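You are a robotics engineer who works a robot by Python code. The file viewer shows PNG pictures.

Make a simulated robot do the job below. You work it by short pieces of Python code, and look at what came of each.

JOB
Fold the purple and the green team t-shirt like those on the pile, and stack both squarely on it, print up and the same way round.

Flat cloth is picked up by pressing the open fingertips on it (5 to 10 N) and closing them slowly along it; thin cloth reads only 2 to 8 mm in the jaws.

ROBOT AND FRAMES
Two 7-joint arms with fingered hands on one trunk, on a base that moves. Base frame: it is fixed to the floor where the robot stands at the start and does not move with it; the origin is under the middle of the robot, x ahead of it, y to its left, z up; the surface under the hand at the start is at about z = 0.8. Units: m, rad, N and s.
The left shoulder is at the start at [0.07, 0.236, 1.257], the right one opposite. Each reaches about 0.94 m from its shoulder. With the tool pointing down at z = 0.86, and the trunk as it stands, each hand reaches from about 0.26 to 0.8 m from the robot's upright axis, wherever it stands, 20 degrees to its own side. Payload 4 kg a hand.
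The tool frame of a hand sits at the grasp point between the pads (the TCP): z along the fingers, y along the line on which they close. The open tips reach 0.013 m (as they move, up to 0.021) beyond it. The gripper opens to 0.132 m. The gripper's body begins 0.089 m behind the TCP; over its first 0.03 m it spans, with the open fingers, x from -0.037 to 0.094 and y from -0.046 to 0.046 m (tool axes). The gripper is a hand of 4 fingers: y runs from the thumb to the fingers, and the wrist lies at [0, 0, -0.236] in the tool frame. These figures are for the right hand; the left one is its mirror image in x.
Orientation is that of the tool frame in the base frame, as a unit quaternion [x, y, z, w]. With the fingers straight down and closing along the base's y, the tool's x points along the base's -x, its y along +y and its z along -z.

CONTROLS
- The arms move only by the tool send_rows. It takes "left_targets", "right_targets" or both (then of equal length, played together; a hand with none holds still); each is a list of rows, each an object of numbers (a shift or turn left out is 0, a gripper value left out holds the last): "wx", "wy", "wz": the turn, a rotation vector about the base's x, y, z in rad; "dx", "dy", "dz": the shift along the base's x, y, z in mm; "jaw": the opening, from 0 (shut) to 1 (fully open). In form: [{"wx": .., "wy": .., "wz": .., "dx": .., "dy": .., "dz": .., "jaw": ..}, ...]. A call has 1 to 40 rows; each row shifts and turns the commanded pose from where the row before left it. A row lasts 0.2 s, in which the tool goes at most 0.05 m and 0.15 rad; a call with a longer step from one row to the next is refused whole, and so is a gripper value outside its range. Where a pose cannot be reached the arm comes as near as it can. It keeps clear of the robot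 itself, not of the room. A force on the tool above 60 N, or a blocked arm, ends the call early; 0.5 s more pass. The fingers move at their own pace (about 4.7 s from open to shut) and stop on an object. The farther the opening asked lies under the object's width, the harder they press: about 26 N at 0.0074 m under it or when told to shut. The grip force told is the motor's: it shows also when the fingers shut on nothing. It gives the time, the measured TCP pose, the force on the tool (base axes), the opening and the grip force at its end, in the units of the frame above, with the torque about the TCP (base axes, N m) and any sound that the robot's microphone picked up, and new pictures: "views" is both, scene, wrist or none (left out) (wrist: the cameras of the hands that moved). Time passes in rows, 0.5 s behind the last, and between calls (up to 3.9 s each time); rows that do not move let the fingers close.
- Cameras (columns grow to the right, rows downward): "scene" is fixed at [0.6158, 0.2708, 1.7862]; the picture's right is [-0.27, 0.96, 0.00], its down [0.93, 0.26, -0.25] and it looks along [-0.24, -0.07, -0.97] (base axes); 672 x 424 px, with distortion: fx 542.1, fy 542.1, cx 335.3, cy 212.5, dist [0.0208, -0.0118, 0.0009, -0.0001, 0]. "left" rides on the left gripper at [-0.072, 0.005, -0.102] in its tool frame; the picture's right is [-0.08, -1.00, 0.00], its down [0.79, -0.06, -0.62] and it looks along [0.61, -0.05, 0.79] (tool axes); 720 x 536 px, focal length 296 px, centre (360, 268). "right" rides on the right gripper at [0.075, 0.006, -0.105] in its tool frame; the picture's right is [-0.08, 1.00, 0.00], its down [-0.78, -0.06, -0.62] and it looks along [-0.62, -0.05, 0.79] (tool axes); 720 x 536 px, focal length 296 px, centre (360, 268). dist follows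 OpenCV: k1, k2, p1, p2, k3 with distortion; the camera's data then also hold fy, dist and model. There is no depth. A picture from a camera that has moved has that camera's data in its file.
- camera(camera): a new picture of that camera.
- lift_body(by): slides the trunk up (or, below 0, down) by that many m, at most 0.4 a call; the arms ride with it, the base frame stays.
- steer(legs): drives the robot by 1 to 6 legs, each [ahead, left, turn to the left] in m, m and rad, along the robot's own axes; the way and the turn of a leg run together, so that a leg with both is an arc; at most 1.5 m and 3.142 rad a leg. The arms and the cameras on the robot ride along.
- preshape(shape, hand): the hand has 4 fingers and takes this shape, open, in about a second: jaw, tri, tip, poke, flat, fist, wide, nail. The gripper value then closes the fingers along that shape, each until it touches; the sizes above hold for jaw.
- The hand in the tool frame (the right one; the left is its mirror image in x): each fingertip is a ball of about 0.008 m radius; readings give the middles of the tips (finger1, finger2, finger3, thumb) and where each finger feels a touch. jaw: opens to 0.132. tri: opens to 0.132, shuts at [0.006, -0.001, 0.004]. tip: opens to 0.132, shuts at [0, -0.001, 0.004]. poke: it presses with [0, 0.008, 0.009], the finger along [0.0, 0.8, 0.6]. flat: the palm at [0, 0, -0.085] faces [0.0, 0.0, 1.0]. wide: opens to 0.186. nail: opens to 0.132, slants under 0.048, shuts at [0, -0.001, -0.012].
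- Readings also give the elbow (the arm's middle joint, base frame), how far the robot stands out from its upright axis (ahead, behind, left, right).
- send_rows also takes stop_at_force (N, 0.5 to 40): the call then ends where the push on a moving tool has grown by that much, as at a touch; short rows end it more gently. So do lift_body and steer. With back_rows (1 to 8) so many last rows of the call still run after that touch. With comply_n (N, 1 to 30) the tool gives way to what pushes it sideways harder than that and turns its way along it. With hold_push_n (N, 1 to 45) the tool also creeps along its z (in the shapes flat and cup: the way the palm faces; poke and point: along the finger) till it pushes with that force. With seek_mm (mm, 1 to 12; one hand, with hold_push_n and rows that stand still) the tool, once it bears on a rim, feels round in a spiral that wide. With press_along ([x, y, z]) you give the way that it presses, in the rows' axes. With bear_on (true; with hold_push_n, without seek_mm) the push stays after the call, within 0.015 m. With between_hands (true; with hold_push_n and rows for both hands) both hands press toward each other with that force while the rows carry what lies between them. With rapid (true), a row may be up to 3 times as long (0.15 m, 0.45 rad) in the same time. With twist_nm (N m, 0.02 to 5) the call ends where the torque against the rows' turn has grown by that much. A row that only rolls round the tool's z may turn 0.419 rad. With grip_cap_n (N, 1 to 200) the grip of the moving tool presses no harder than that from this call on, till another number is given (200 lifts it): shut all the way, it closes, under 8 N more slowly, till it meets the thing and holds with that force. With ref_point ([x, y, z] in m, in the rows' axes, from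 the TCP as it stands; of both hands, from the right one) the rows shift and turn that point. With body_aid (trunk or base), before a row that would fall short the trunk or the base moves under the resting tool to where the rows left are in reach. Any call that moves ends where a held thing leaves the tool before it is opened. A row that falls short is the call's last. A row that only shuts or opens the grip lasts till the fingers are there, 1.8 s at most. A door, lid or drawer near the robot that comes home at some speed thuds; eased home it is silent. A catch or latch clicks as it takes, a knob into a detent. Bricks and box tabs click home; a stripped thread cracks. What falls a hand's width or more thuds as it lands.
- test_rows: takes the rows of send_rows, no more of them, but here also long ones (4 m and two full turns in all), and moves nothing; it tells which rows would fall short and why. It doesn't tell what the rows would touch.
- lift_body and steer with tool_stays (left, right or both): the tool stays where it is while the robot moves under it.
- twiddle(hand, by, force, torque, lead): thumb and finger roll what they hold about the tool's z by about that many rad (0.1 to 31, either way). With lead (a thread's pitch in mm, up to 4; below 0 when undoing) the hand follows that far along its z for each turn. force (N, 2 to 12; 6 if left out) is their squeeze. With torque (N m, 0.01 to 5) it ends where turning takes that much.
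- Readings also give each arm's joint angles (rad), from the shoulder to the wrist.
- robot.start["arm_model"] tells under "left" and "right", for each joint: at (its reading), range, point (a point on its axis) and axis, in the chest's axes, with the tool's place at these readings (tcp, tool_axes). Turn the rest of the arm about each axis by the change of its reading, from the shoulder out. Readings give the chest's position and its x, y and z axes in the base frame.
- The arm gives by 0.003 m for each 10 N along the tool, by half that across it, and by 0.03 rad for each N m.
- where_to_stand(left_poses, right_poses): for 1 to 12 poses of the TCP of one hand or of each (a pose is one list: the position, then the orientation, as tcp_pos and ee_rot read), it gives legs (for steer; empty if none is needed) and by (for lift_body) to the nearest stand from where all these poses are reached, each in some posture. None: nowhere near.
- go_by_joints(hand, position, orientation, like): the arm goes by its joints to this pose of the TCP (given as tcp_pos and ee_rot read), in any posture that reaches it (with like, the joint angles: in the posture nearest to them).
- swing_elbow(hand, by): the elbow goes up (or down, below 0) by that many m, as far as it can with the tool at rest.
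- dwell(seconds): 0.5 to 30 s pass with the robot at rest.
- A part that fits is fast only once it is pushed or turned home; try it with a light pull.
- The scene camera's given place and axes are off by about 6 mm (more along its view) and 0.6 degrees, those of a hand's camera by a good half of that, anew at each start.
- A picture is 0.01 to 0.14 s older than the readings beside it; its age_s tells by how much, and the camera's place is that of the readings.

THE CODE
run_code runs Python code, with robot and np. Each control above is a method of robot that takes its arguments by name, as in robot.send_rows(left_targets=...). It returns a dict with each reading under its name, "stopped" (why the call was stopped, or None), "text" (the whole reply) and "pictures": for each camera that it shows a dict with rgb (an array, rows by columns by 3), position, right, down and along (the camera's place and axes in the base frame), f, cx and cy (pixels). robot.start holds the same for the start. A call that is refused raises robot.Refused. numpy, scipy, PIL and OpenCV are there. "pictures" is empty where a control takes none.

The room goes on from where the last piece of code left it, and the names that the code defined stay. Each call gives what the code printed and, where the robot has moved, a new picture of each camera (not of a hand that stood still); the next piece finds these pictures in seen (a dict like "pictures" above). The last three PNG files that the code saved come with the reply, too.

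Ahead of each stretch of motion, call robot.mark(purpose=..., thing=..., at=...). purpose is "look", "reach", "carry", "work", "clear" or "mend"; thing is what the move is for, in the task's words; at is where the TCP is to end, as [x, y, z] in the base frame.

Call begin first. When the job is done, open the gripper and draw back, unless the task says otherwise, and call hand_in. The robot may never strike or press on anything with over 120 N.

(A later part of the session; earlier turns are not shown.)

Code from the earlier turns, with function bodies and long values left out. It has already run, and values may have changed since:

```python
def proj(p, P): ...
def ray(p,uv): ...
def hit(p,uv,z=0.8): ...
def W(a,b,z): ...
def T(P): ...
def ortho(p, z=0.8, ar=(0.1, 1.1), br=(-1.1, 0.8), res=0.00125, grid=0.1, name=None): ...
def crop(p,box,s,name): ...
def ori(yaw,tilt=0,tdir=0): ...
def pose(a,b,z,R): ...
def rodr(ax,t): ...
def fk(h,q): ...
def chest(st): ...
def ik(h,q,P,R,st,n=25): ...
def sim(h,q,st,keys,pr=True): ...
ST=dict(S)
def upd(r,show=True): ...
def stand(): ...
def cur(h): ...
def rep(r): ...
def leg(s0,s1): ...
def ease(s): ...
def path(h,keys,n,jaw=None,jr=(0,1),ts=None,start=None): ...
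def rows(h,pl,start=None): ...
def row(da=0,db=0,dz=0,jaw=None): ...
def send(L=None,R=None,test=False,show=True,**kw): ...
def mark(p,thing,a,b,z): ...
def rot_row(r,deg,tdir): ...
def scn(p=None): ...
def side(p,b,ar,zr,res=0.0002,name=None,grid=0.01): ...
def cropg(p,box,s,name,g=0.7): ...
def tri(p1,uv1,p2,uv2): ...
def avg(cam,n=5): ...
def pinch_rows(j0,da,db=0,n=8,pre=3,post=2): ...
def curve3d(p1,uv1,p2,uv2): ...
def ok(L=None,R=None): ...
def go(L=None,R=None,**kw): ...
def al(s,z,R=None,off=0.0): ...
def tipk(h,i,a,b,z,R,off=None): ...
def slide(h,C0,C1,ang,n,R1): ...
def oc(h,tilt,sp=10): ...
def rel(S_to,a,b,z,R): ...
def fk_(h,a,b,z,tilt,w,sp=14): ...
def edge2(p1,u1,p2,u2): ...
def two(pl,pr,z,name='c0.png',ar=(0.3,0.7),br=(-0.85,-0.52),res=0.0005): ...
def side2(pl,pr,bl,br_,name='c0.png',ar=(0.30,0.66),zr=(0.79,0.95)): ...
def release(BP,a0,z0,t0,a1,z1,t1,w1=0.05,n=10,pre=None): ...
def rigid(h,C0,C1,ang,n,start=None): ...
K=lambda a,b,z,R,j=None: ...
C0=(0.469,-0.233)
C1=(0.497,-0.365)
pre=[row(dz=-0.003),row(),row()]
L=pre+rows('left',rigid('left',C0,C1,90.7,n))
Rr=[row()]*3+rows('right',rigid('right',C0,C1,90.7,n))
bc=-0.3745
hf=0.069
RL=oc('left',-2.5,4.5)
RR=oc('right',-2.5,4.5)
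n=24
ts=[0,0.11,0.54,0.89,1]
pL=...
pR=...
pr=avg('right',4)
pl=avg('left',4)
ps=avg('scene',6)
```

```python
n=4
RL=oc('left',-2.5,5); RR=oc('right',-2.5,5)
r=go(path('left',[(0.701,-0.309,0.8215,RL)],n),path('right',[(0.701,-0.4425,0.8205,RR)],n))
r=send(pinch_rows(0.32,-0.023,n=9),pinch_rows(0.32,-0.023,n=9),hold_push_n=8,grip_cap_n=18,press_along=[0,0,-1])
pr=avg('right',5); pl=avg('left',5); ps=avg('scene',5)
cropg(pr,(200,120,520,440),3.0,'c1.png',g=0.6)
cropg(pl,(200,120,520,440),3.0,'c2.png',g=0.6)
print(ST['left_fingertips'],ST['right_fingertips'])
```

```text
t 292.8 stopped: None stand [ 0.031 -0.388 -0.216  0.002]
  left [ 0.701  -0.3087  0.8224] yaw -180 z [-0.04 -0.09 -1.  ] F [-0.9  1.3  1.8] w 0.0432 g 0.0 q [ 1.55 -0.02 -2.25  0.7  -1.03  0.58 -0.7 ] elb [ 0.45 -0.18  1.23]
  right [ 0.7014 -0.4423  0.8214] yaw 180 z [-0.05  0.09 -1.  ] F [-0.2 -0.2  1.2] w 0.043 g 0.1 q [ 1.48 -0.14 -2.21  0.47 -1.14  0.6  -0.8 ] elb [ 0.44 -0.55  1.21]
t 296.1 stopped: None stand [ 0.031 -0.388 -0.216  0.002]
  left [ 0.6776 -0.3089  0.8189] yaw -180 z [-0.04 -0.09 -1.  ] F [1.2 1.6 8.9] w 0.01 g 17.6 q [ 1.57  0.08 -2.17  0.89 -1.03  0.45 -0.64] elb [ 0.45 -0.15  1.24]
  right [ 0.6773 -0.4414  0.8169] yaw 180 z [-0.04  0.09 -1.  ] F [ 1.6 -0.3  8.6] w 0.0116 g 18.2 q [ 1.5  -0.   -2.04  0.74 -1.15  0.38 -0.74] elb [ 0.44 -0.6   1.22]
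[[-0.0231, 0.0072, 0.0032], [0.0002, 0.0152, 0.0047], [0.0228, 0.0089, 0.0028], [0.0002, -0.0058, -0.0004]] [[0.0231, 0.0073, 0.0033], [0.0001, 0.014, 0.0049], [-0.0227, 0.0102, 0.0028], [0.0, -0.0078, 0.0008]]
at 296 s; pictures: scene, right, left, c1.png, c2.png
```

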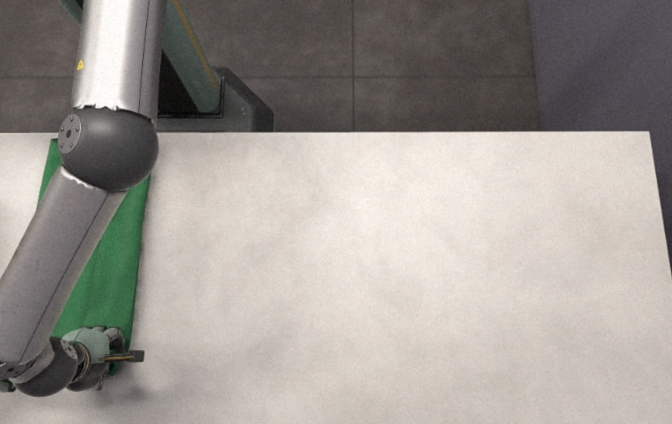

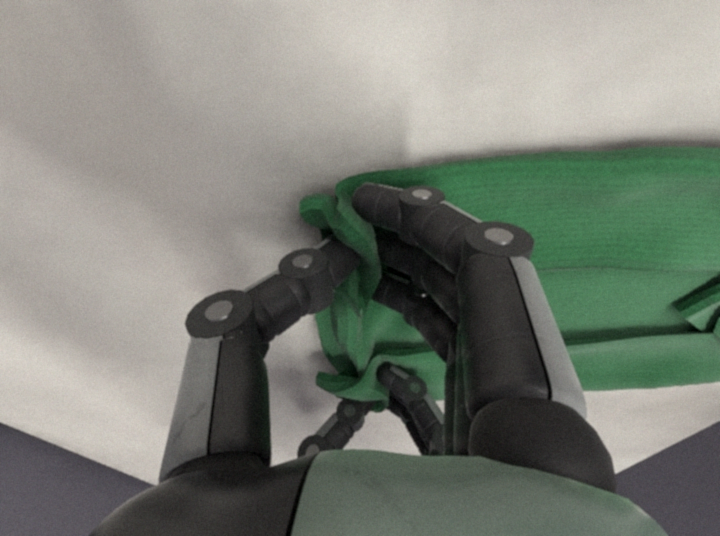

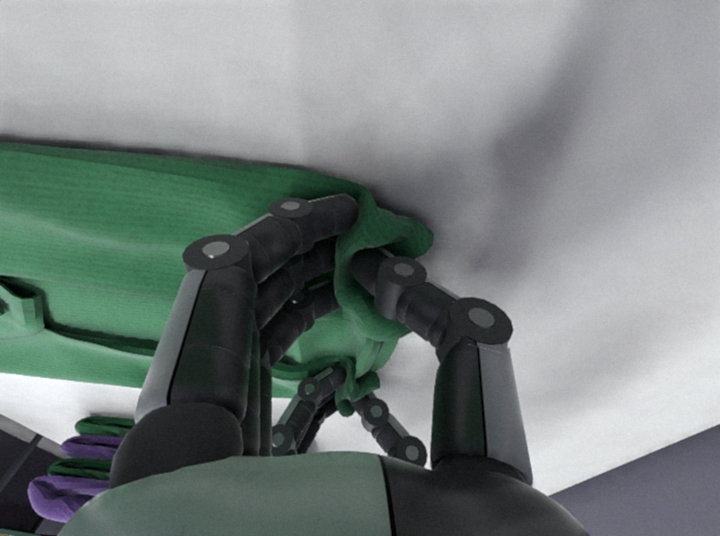

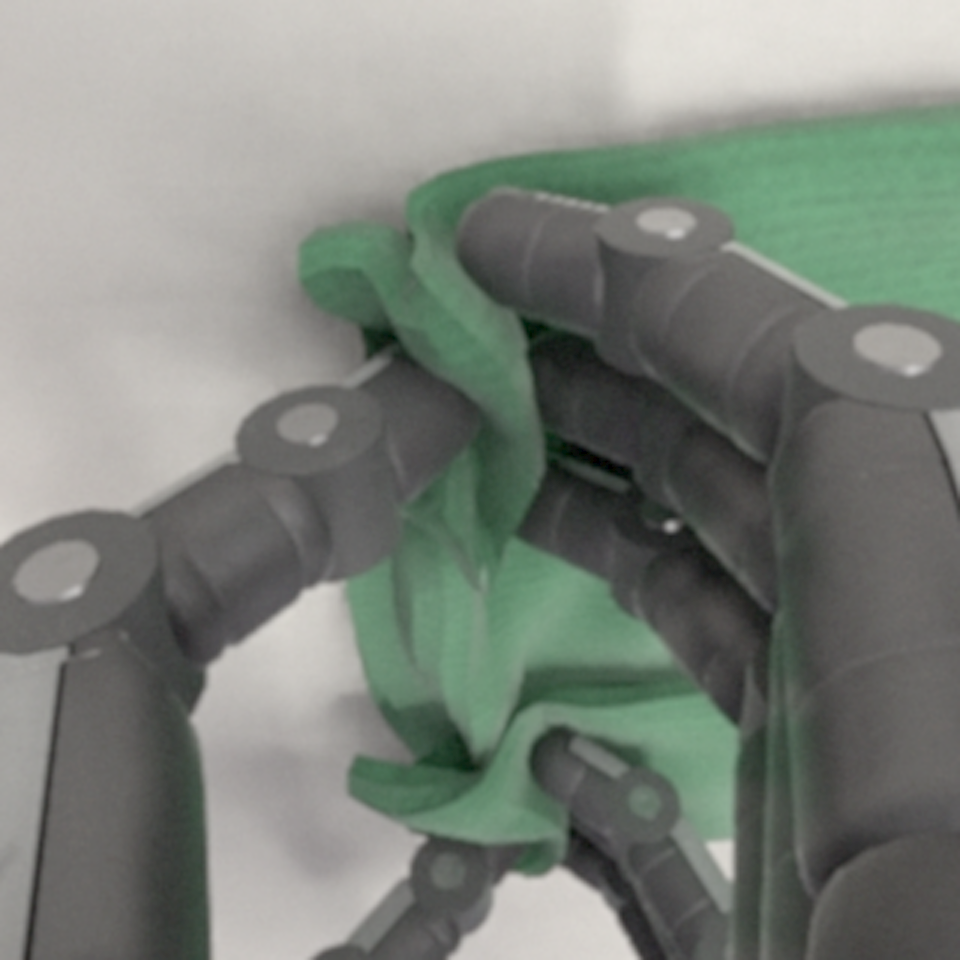

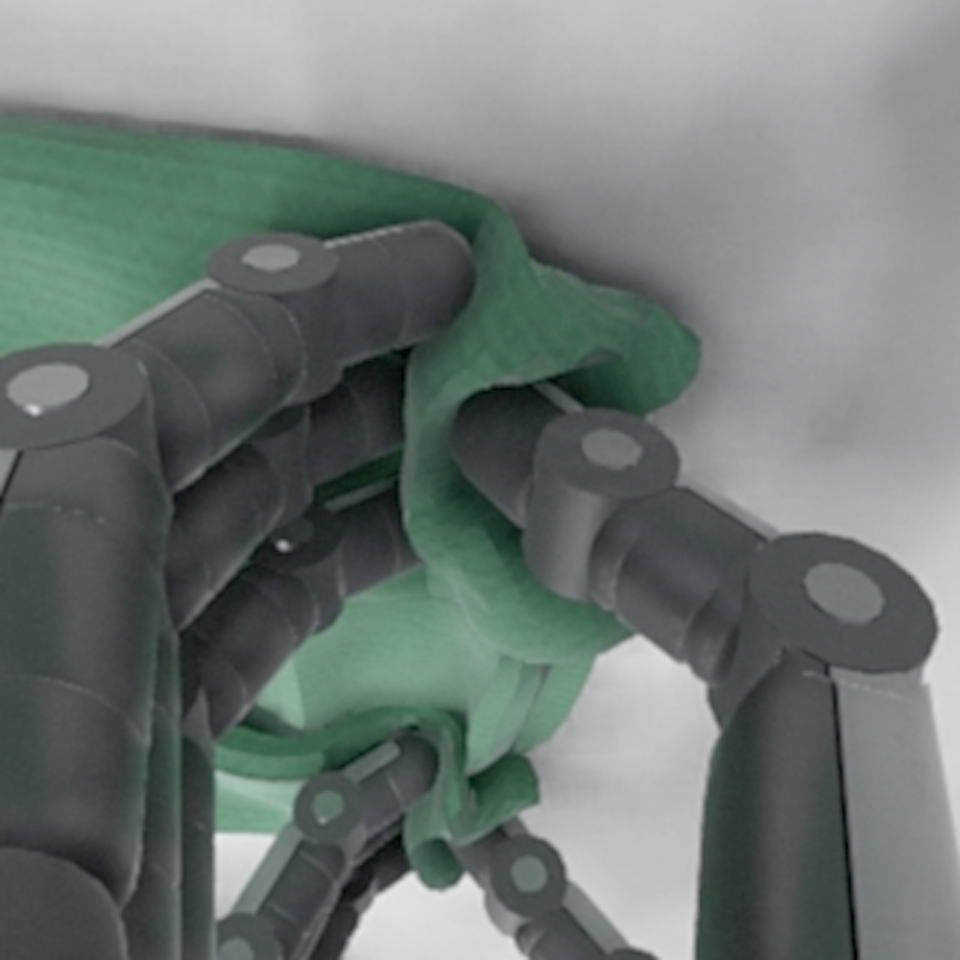

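```python
BH0={'left':-0.309,'right':-0.4414}; BH1={'left':-0.295,'right':-0.4315}
def both(keys,n,sp=6,**kw):
    return [path(h,[(a,BH0[h]+(BH1[h]-BH0[h])*s,z,oc(h,t,sp)) for a,z,t,s in keys],n,**kw) for h in ('left','right')]
k1=[(0.665,0.868,0,0.05),(0.618,0.933,4,0.2),(0.545,0.968,8,0.4)]
k2=[(0.462,0.966,12,0.65),(0.392,0.925,15,0.87),(0.348,0.858,16,1)]
print(ok(*both(k1+k2+[(0.333,0.84,16,1)],30)))
mark('work','green t-shirt: fold hem up to the collar',0.34,BH1['left'],0.845)
r=go(*both(k1,13))
pr=avg('right',4); pl=avg('left',4); ps=avg('scene',4)
cropg(pr,(160,100,620,460),2.2,'c1.png',g=0.6)
cropg(pl,(100,100,560,460),2.2,'c2.png',g=0.6)
```

```text
True
t 300.1 stopped: None stand [ 0.031 -0.388 -0.216 -0.   ]
  left [ 0.5442 -0.3036  0.9637] yaw 180 z [ 0.13 -0.11 -0.99] F [-0.7  0.3  0.1] w 0.0066 g 18.3 q [ 1.89  0.51 -1.92  1.94 -1.16  0.08 -0.15] elb [ 0.4  -0.01  1.35]
  right [ 0.5452 -0.4381  0.9635] yaw -180 z [ 0.13  0.1  -0.99] F [ 0.  -0.2 -0.6] w 0.0052 g 18.0 q [ 1.84  0.41 -1.85  1.88 -1.22  0.05 -0.11] elb [ 0.42 -0.74  1.33]
at 300 s; pictures: scene, right, left, c1.png, c2.png
```

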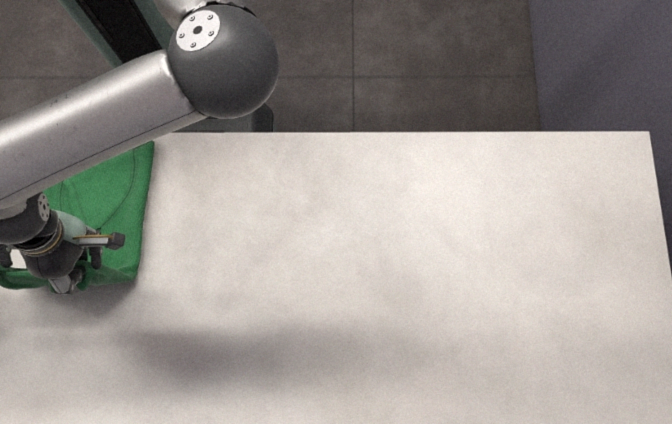

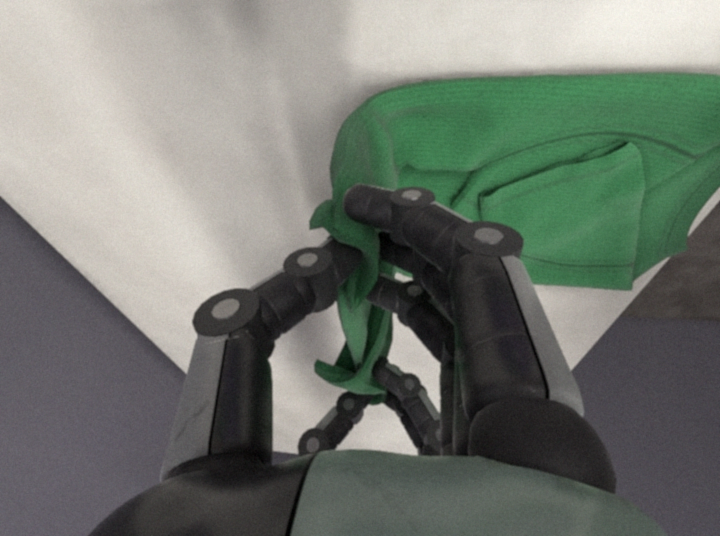

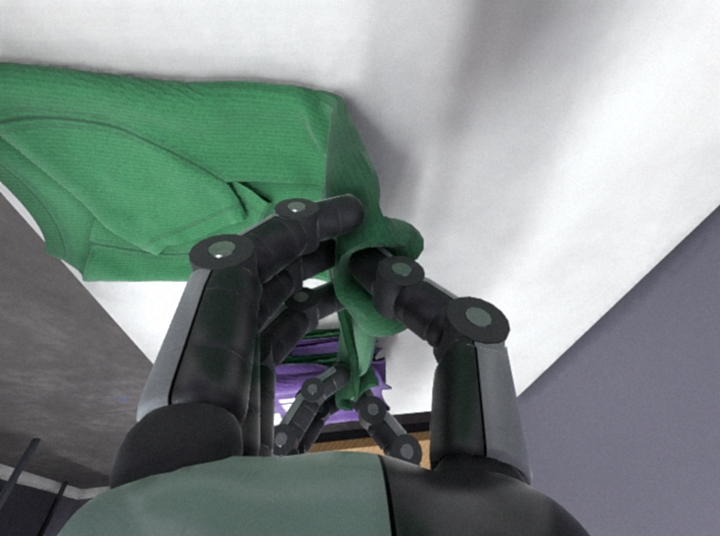

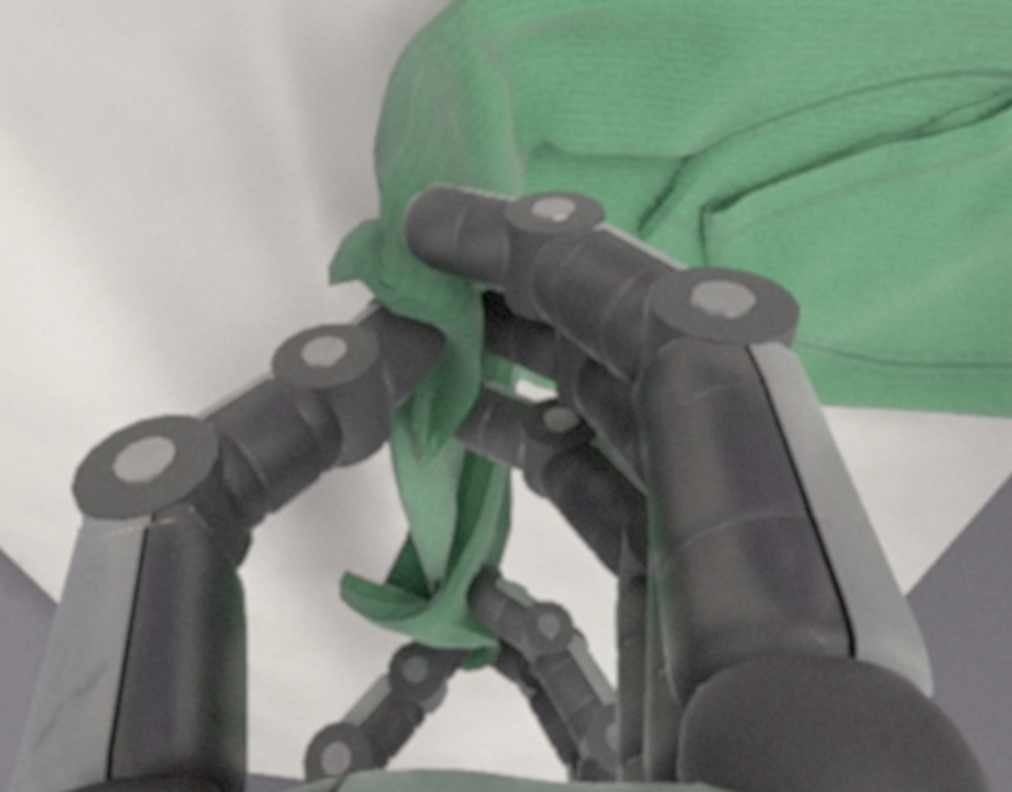

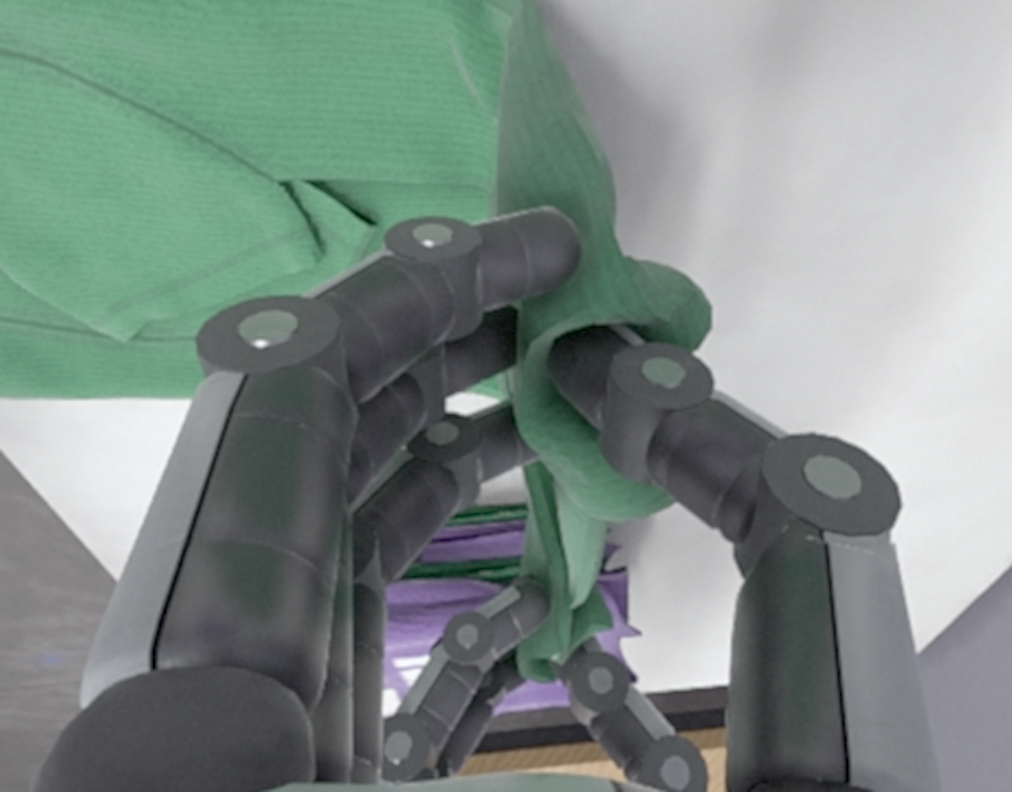

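```python
two(pl,pr,0.808,name='c1.png',ar=(0.22,0.58),br=(-0.5,-0.22),res=0.00045)
for u in [(631,289),(688,248),(500,283)]: print('R',T(hit(pr,u,0.808)).round(3))
for u in [(84,281),(50,255),(150,280)]: print('L',T(hit(pl,u,0.808)).round(3))
```

```text
R [ 0.28  -0.26   0.808]
R [ 0.261 -0.319  0.808]
R [ 0.415 -0.261  0.808]
L [ 0.28  -0.47   0.808]
L [ 0.27  -0.433  0.808]
L [ 0.344 -0.472  0.808]
at 300 s; pictures: c1.png
```

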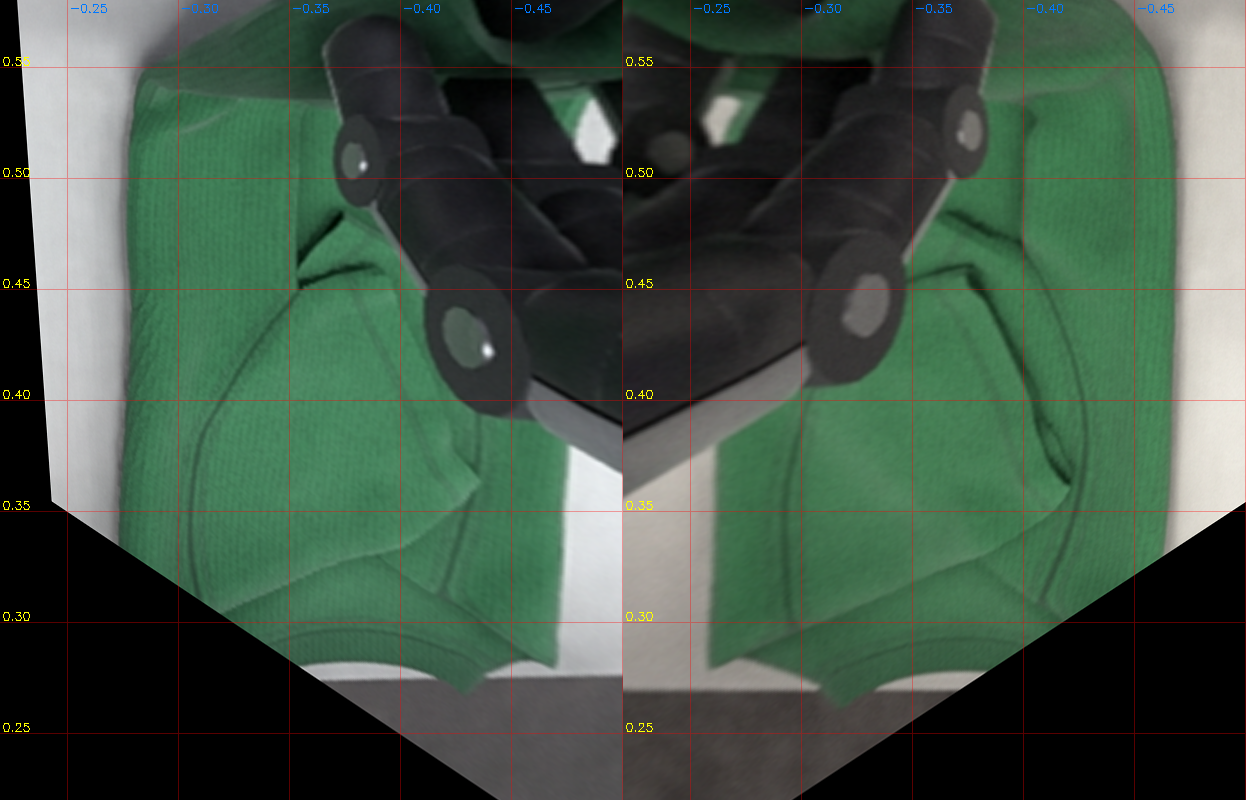

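```python
BH1={'left':-0.298,'right':-0.434}
k2=[(0.465,0.964,12,0.65),(0.395,0.924,15,0.87),(0.350,0.855,16,1)]
r=go(*both(k2,14))
pr=avg('right',4); pl=avg('left',4); ps=avg('scene',6)
ortho(scn(ps),z=0.815,ar=(0.2,0.6),br=(-0.55,-0.2),res=0.0005,grid=0.05,name='c0.png')
two(pl,pr,0.815,name='c1.png',ar=(0.22,0.58),br=(-0.5,-0.22),res=0.00045)
```

```text
t 303.3 stopped: None stand [ 0.031 -0.388 -0.216  0.001]
  left [ 0.3498 -0.2976  0.8555] yaw 180 z [ 0.28 -0.11 -0.95] F [-0.3  0.1  0.5] w 0.0064 g 17.7 q [ 1.54  0.38 -2.01  2.5  -1.37 -0.68  0.52] elb [ 0.43 -0.05  1.23]
  right [ 0.3493 -0.4337  0.8552] yaw 180 z [ 0.27  0.11 -0.96] F [ 0.2 -0.2 -0.9] w 0.005 g 18.3 q [ 1.66  0.14 -2.08  2.42 -1.25 -0.59  0.64] elb [ 0.45 -0.65  1.27]
at 304 s; pictures: scene, right, left, c0.png, c1.png
```

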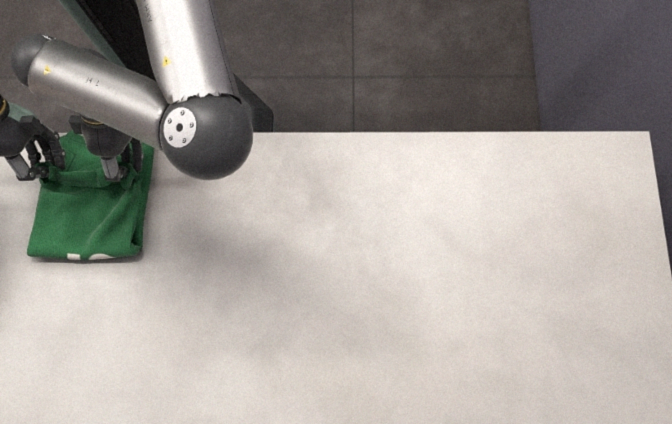

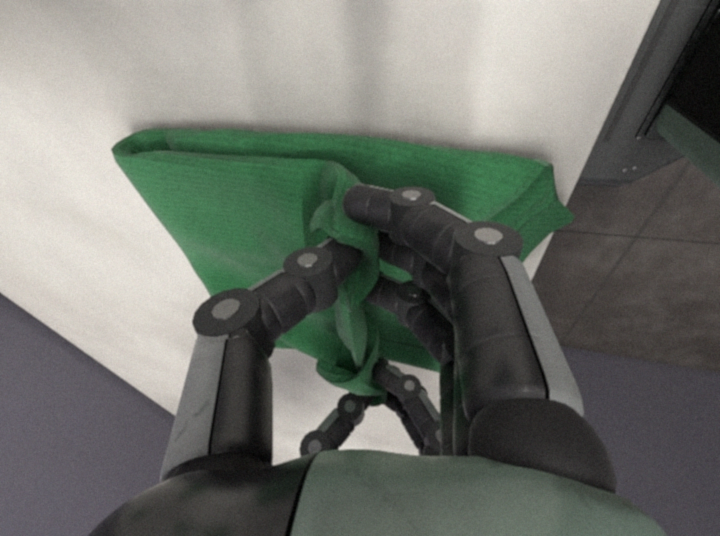

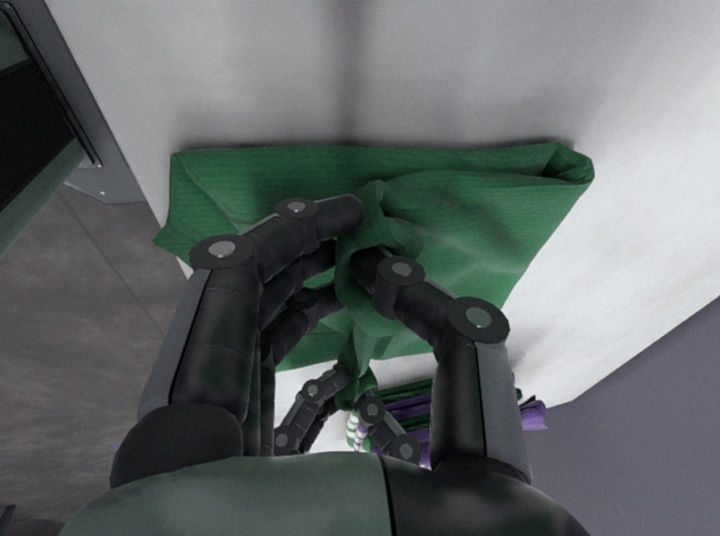

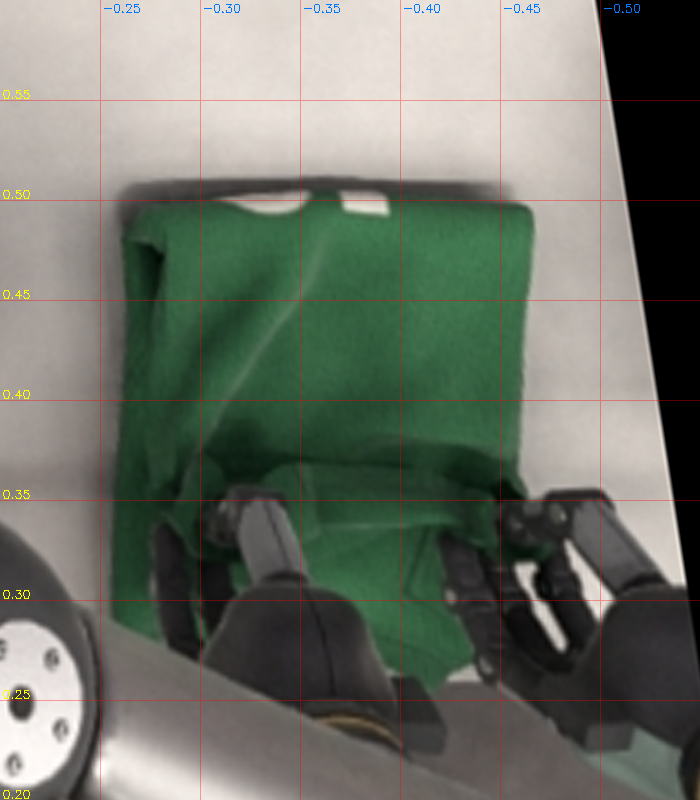

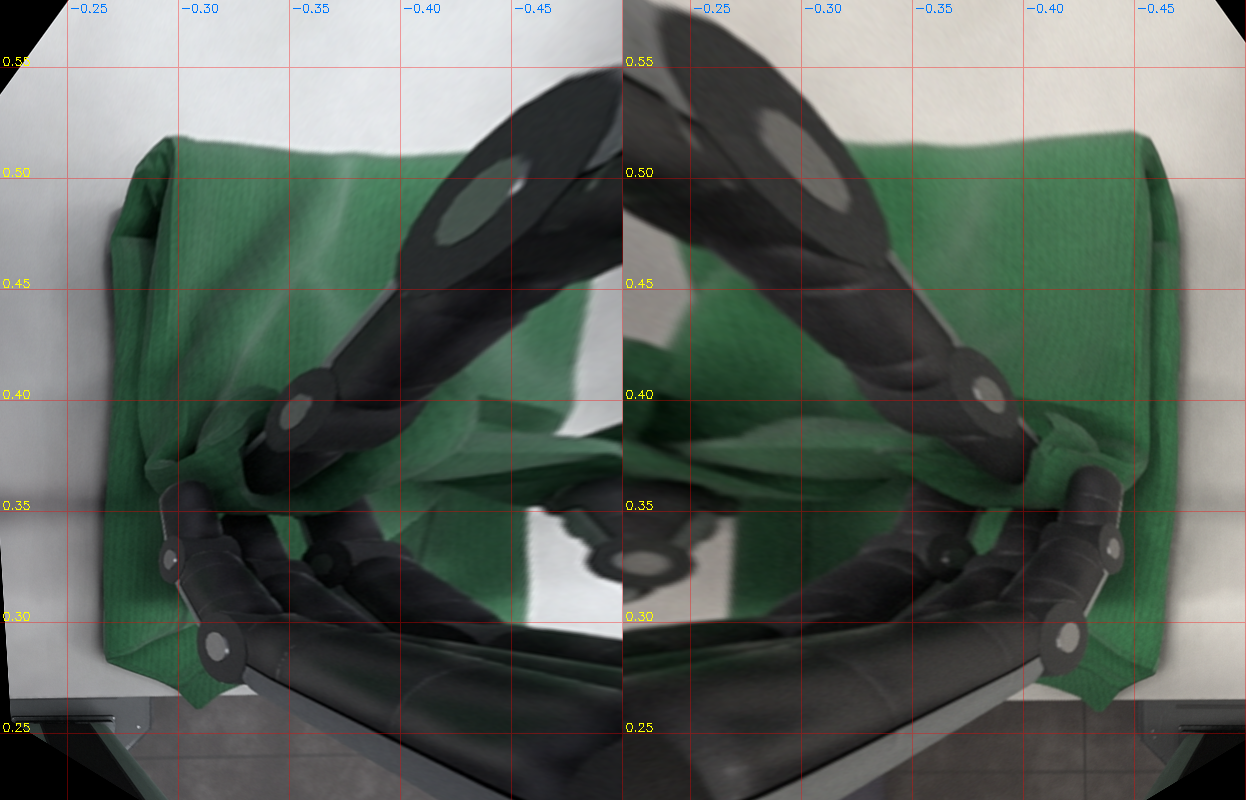

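```python
n=13; BB={'left':-0.292,'right':-0.430}; pp={}
js=[None]*5+[0.06,0.12,0.19,0.26,0.33,0.40,0.42,0.42]
for h in BB:
    k=tipk(h,1,0.323,BB[h],0.832,oc(h,2,6),off=[0,0.008+0.028,0.005])
    p=path(h,[(0.339,BB[h],0.839,oc(h,15,6)),k],n,ts=[0,0.42,1])
    pp[h]=[(a,b,j) for (a,b,_),j in zip(p,js)]
mark('clear','green t-shirt: hem',*k[:3])
r=go(pp['left'],pp['right'])
pr=avg('right',5); pl=avg('left',5); ps=avg('scene',8)
ortho(scn(ps),z=0.825,ar=(0.2,0.6),br=(-0.55,-0.2),res=0.0005,grid=0.05,name='c0.png')
cropg(pr,(200,110,540,420),3.0,'c1.png',g=0.6)
cropg(pl,(180,110,520,420),3.0,'c2.png',g=0.6)
for h in ['left','right']:
    P,R=cur(h); print(h,[T(P+R.apply(t)).round(4) for t in ST[h+'_fingertips']])
```

```text
t 306.7 stopped: None stand [ 0.031 -0.388 -0.216  0.   ]
  left [ 0.3591 -0.2916  0.8385] yaw -180 z [ 0.04 -0.1  -0.99] F [-0.9  0.9  0.2] w 0.0522 g 0.0 q [ 1.62  0.51 -2.06  2.34 -1.1  -0.34  0.16] elb [ 0.42 -0.01  1.26]
  right [ 0.3586 -0.4301  0.8387] yaw 180 z [ 0.04  0.11 -0.99] F [-0.1 -0.6  0. ] w 0.0524 g 0.1 q [ 1.62  0.32 -2.02  2.25 -1.1  -0.3   0.28] elb [ 0.44 -0.71  1.26]
left [array([ 0.3249, -0.2691,  0.8292]), array([ 0.324 , -0.2921,  0.8321]), array([ 0.3252, -0.3145,  0.8349]), array([ 0.3947, -0.2916,  0.8353])]
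right [array([ 0.3237, -0.4527,  0.8296]), array([ 0.3242, -0.4303,  0.8321]), array([ 0.3247, -0.4062,  0.8345]), array([ 0.3951, -0.4302,  0.8357])]
at 307 s; pictures: scene, right, left, c0.png, c1.png, c2.png
```

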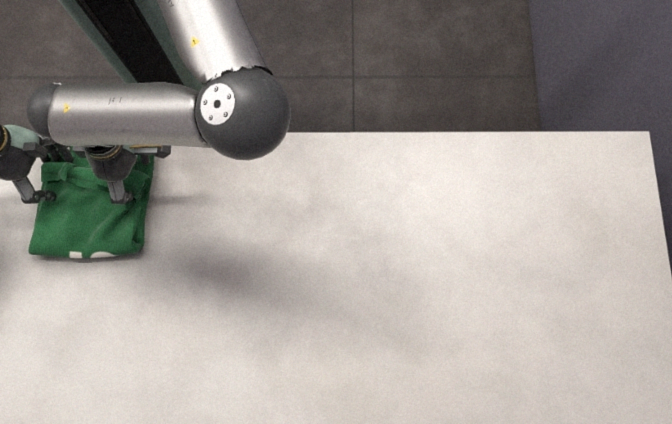

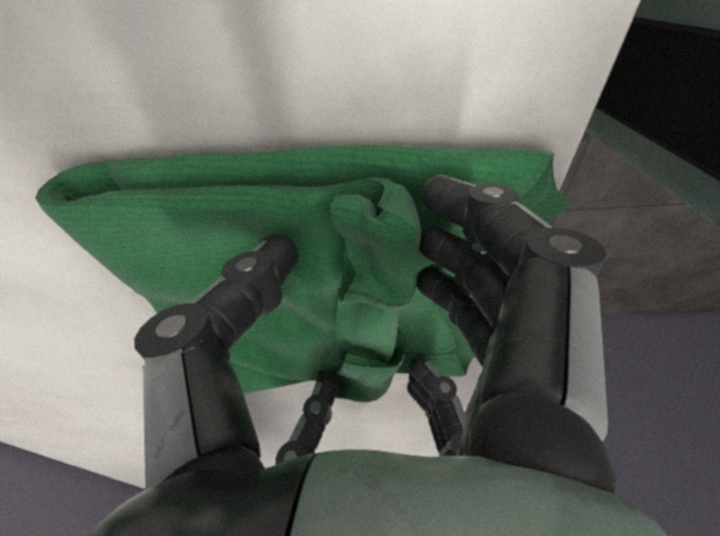

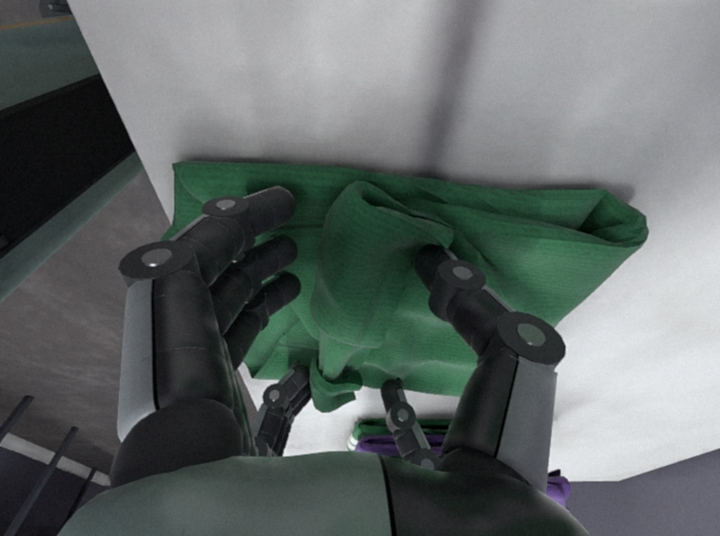

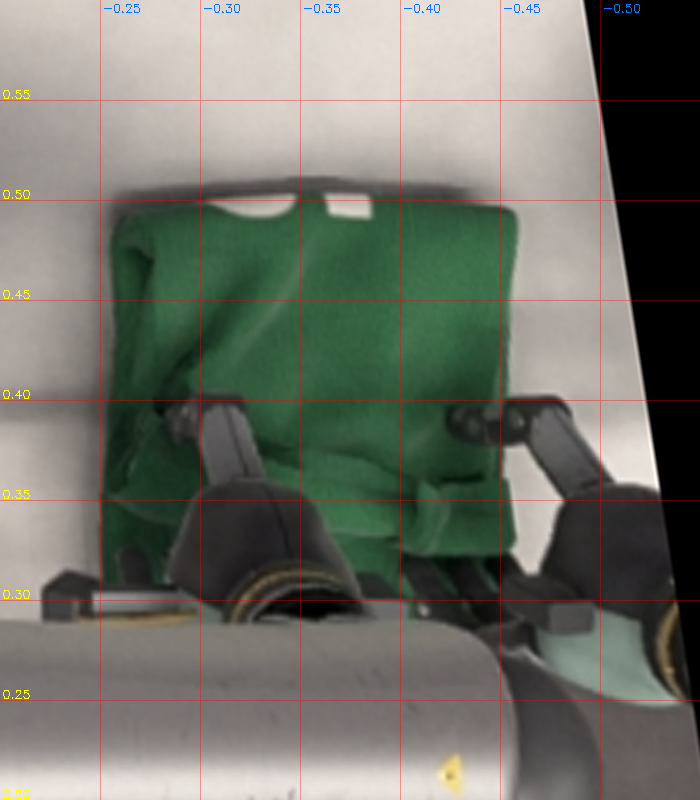

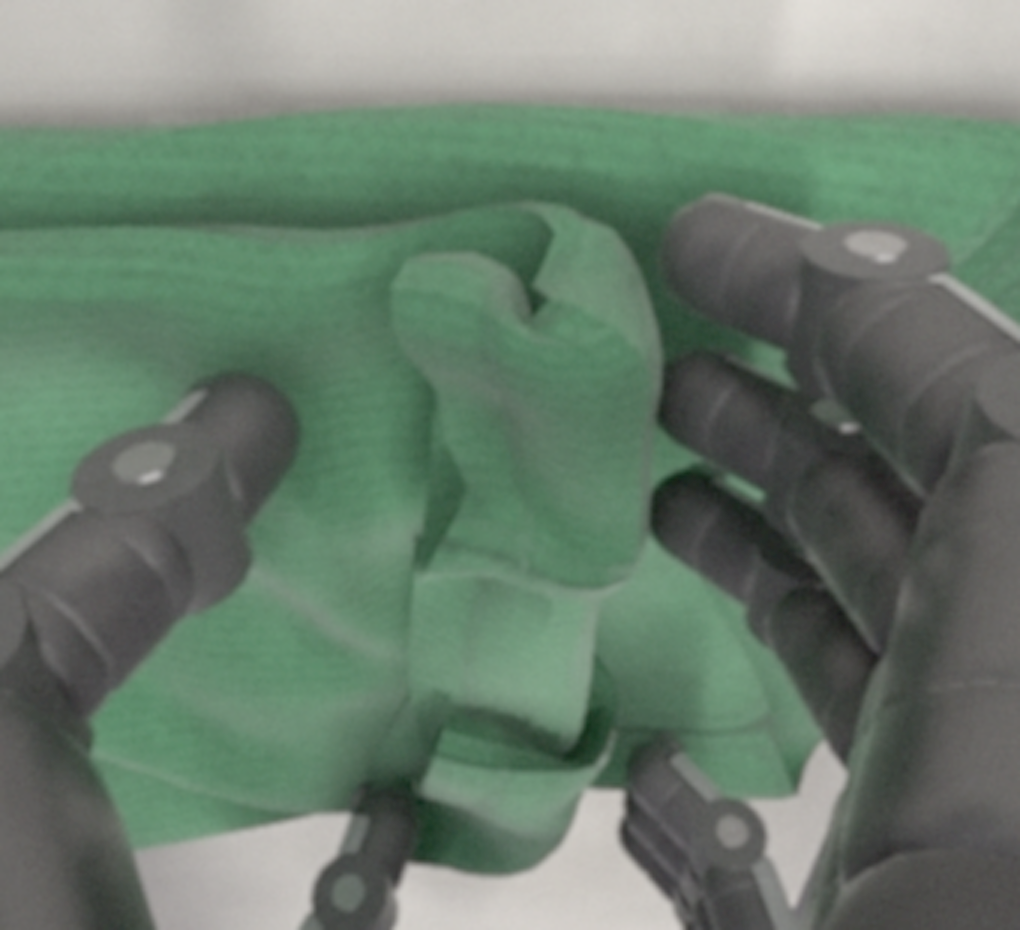

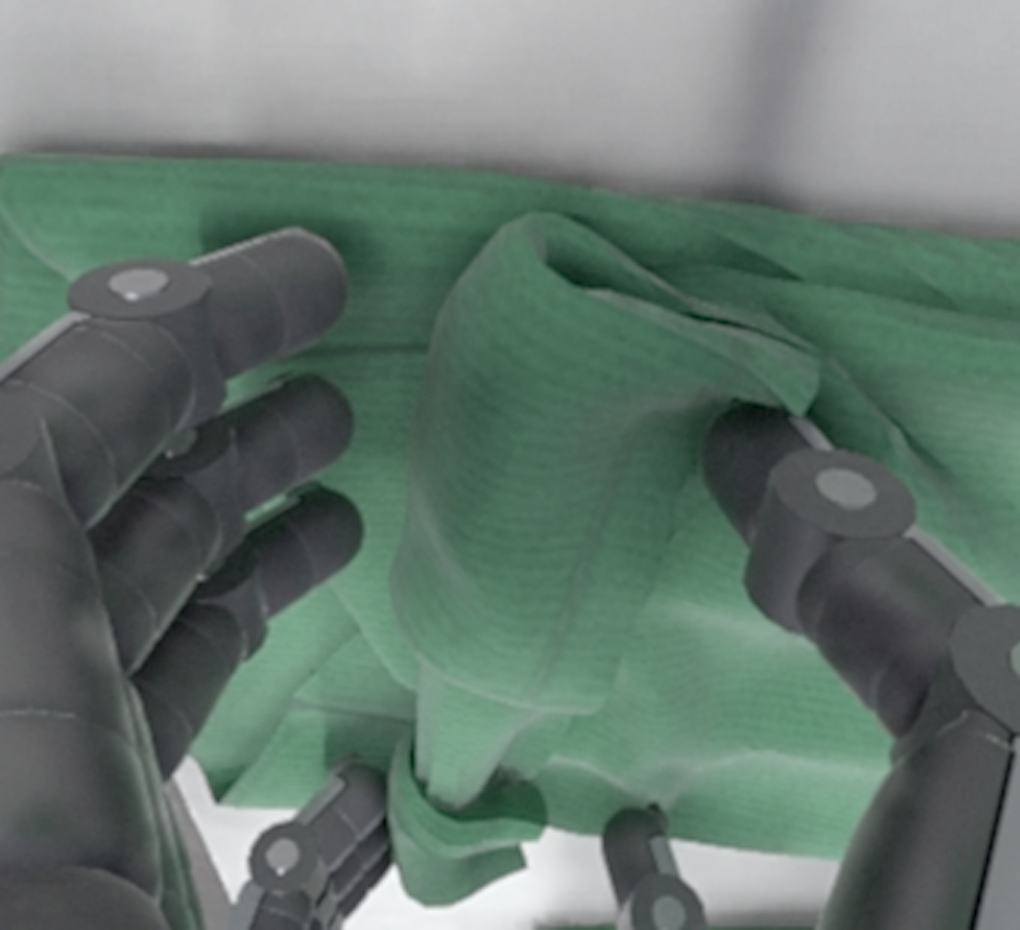

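```python
# left thumb: hold
RLh=oc('left',-10,6)
kl=[tipk('left',3,0.400,-0.293,0.848,oc('left',-2,6)),tipk('left',3,0.414,-0.303,0.846,RLh),tipk('left',3,0.416,-0.305,0.8195,oc('left',-16,6))]
pL=path('left',kl,9)
RRh=oc('right',-12,6)
kr0=tipk('right',3,0.388,-0.433,0.832,oc('right',-8,6))
pR=path('right',[kr0],9)
kr=[tipk('right',3,0.350,-0.432,0.832,RRh),tipk('right',3,0.322,-0.431,0.841,RRh),tipk('right',3,0.296,-0.430,0.836,RRh)]
pR+=path('right',kr,12,start=pR[-1][:2]); pL+=[pL[-1]]*12
mark('work','green t-shirt: smooth the hem',*kr[-1][:3])
r=go(pL,pR)
pr=avg('right',5); pl=avg('left',5); ps=avg('scene',8)
ortho(scn(ps),z=0.825,ar=(0.2,0.6),br=(-0.55,-0.2),res=0.0005,grid=0.05,name='c0.png')
cropg(pr,(40,110,420,420),2.8,'c1.png',g=0.6)
cropg(pl,(180,110,520,420),3.0,'c2.png',g=0.6)
for h in ['left','right']:
    P,R=cur(h); print(h,[T(P+R.apply(t)).round(4) for t in ST[h+'_fingertips']])
```

```text
t 311.8 stopped: None stand [ 0.031 -0.388 -0.216  0.   ]
  left [ 0.383  -0.3053  0.8344] yaw 180 z [-0.27 -0.11 -0.96] F [-0.9  1.1  3.5] w 0.0552 g 0.1 q [ 1.61  0.48 -2.02  2.01 -1.08  0.13 -0.06] elb [ 0.42 -0.02  1.25]
  right [ 0.2616 -0.4305  0.8479] yaw 180 z [-0.21  0.1  -0.97] F [0.2 0.  0.8] w 0.0548 g 0.1 q [ 1.58  0.31 -2.    2.35 -1.08 -0.14  0.4 ] elb [ 0.44 -0.7   1.25]
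left [array([ 0.3475, -0.2831,  0.8363]), array([ 0.3466, -0.3065,  0.8389]), array([ 0.3481, -0.3285,  0.8418]), array([ 0.4173, -0.3066,  0.8203])]
right [array([ 0.2253, -0.4535,  0.8484]), array([ 0.2266, -0.4307,  0.85  ]), array([ 0.2276, -0.4066,  0.8521]), array([ 0.2976, -0.4302,  0.8366])]
at 312 s; pictures: scene, right, left, c0.png, c1.png, c2.png
```

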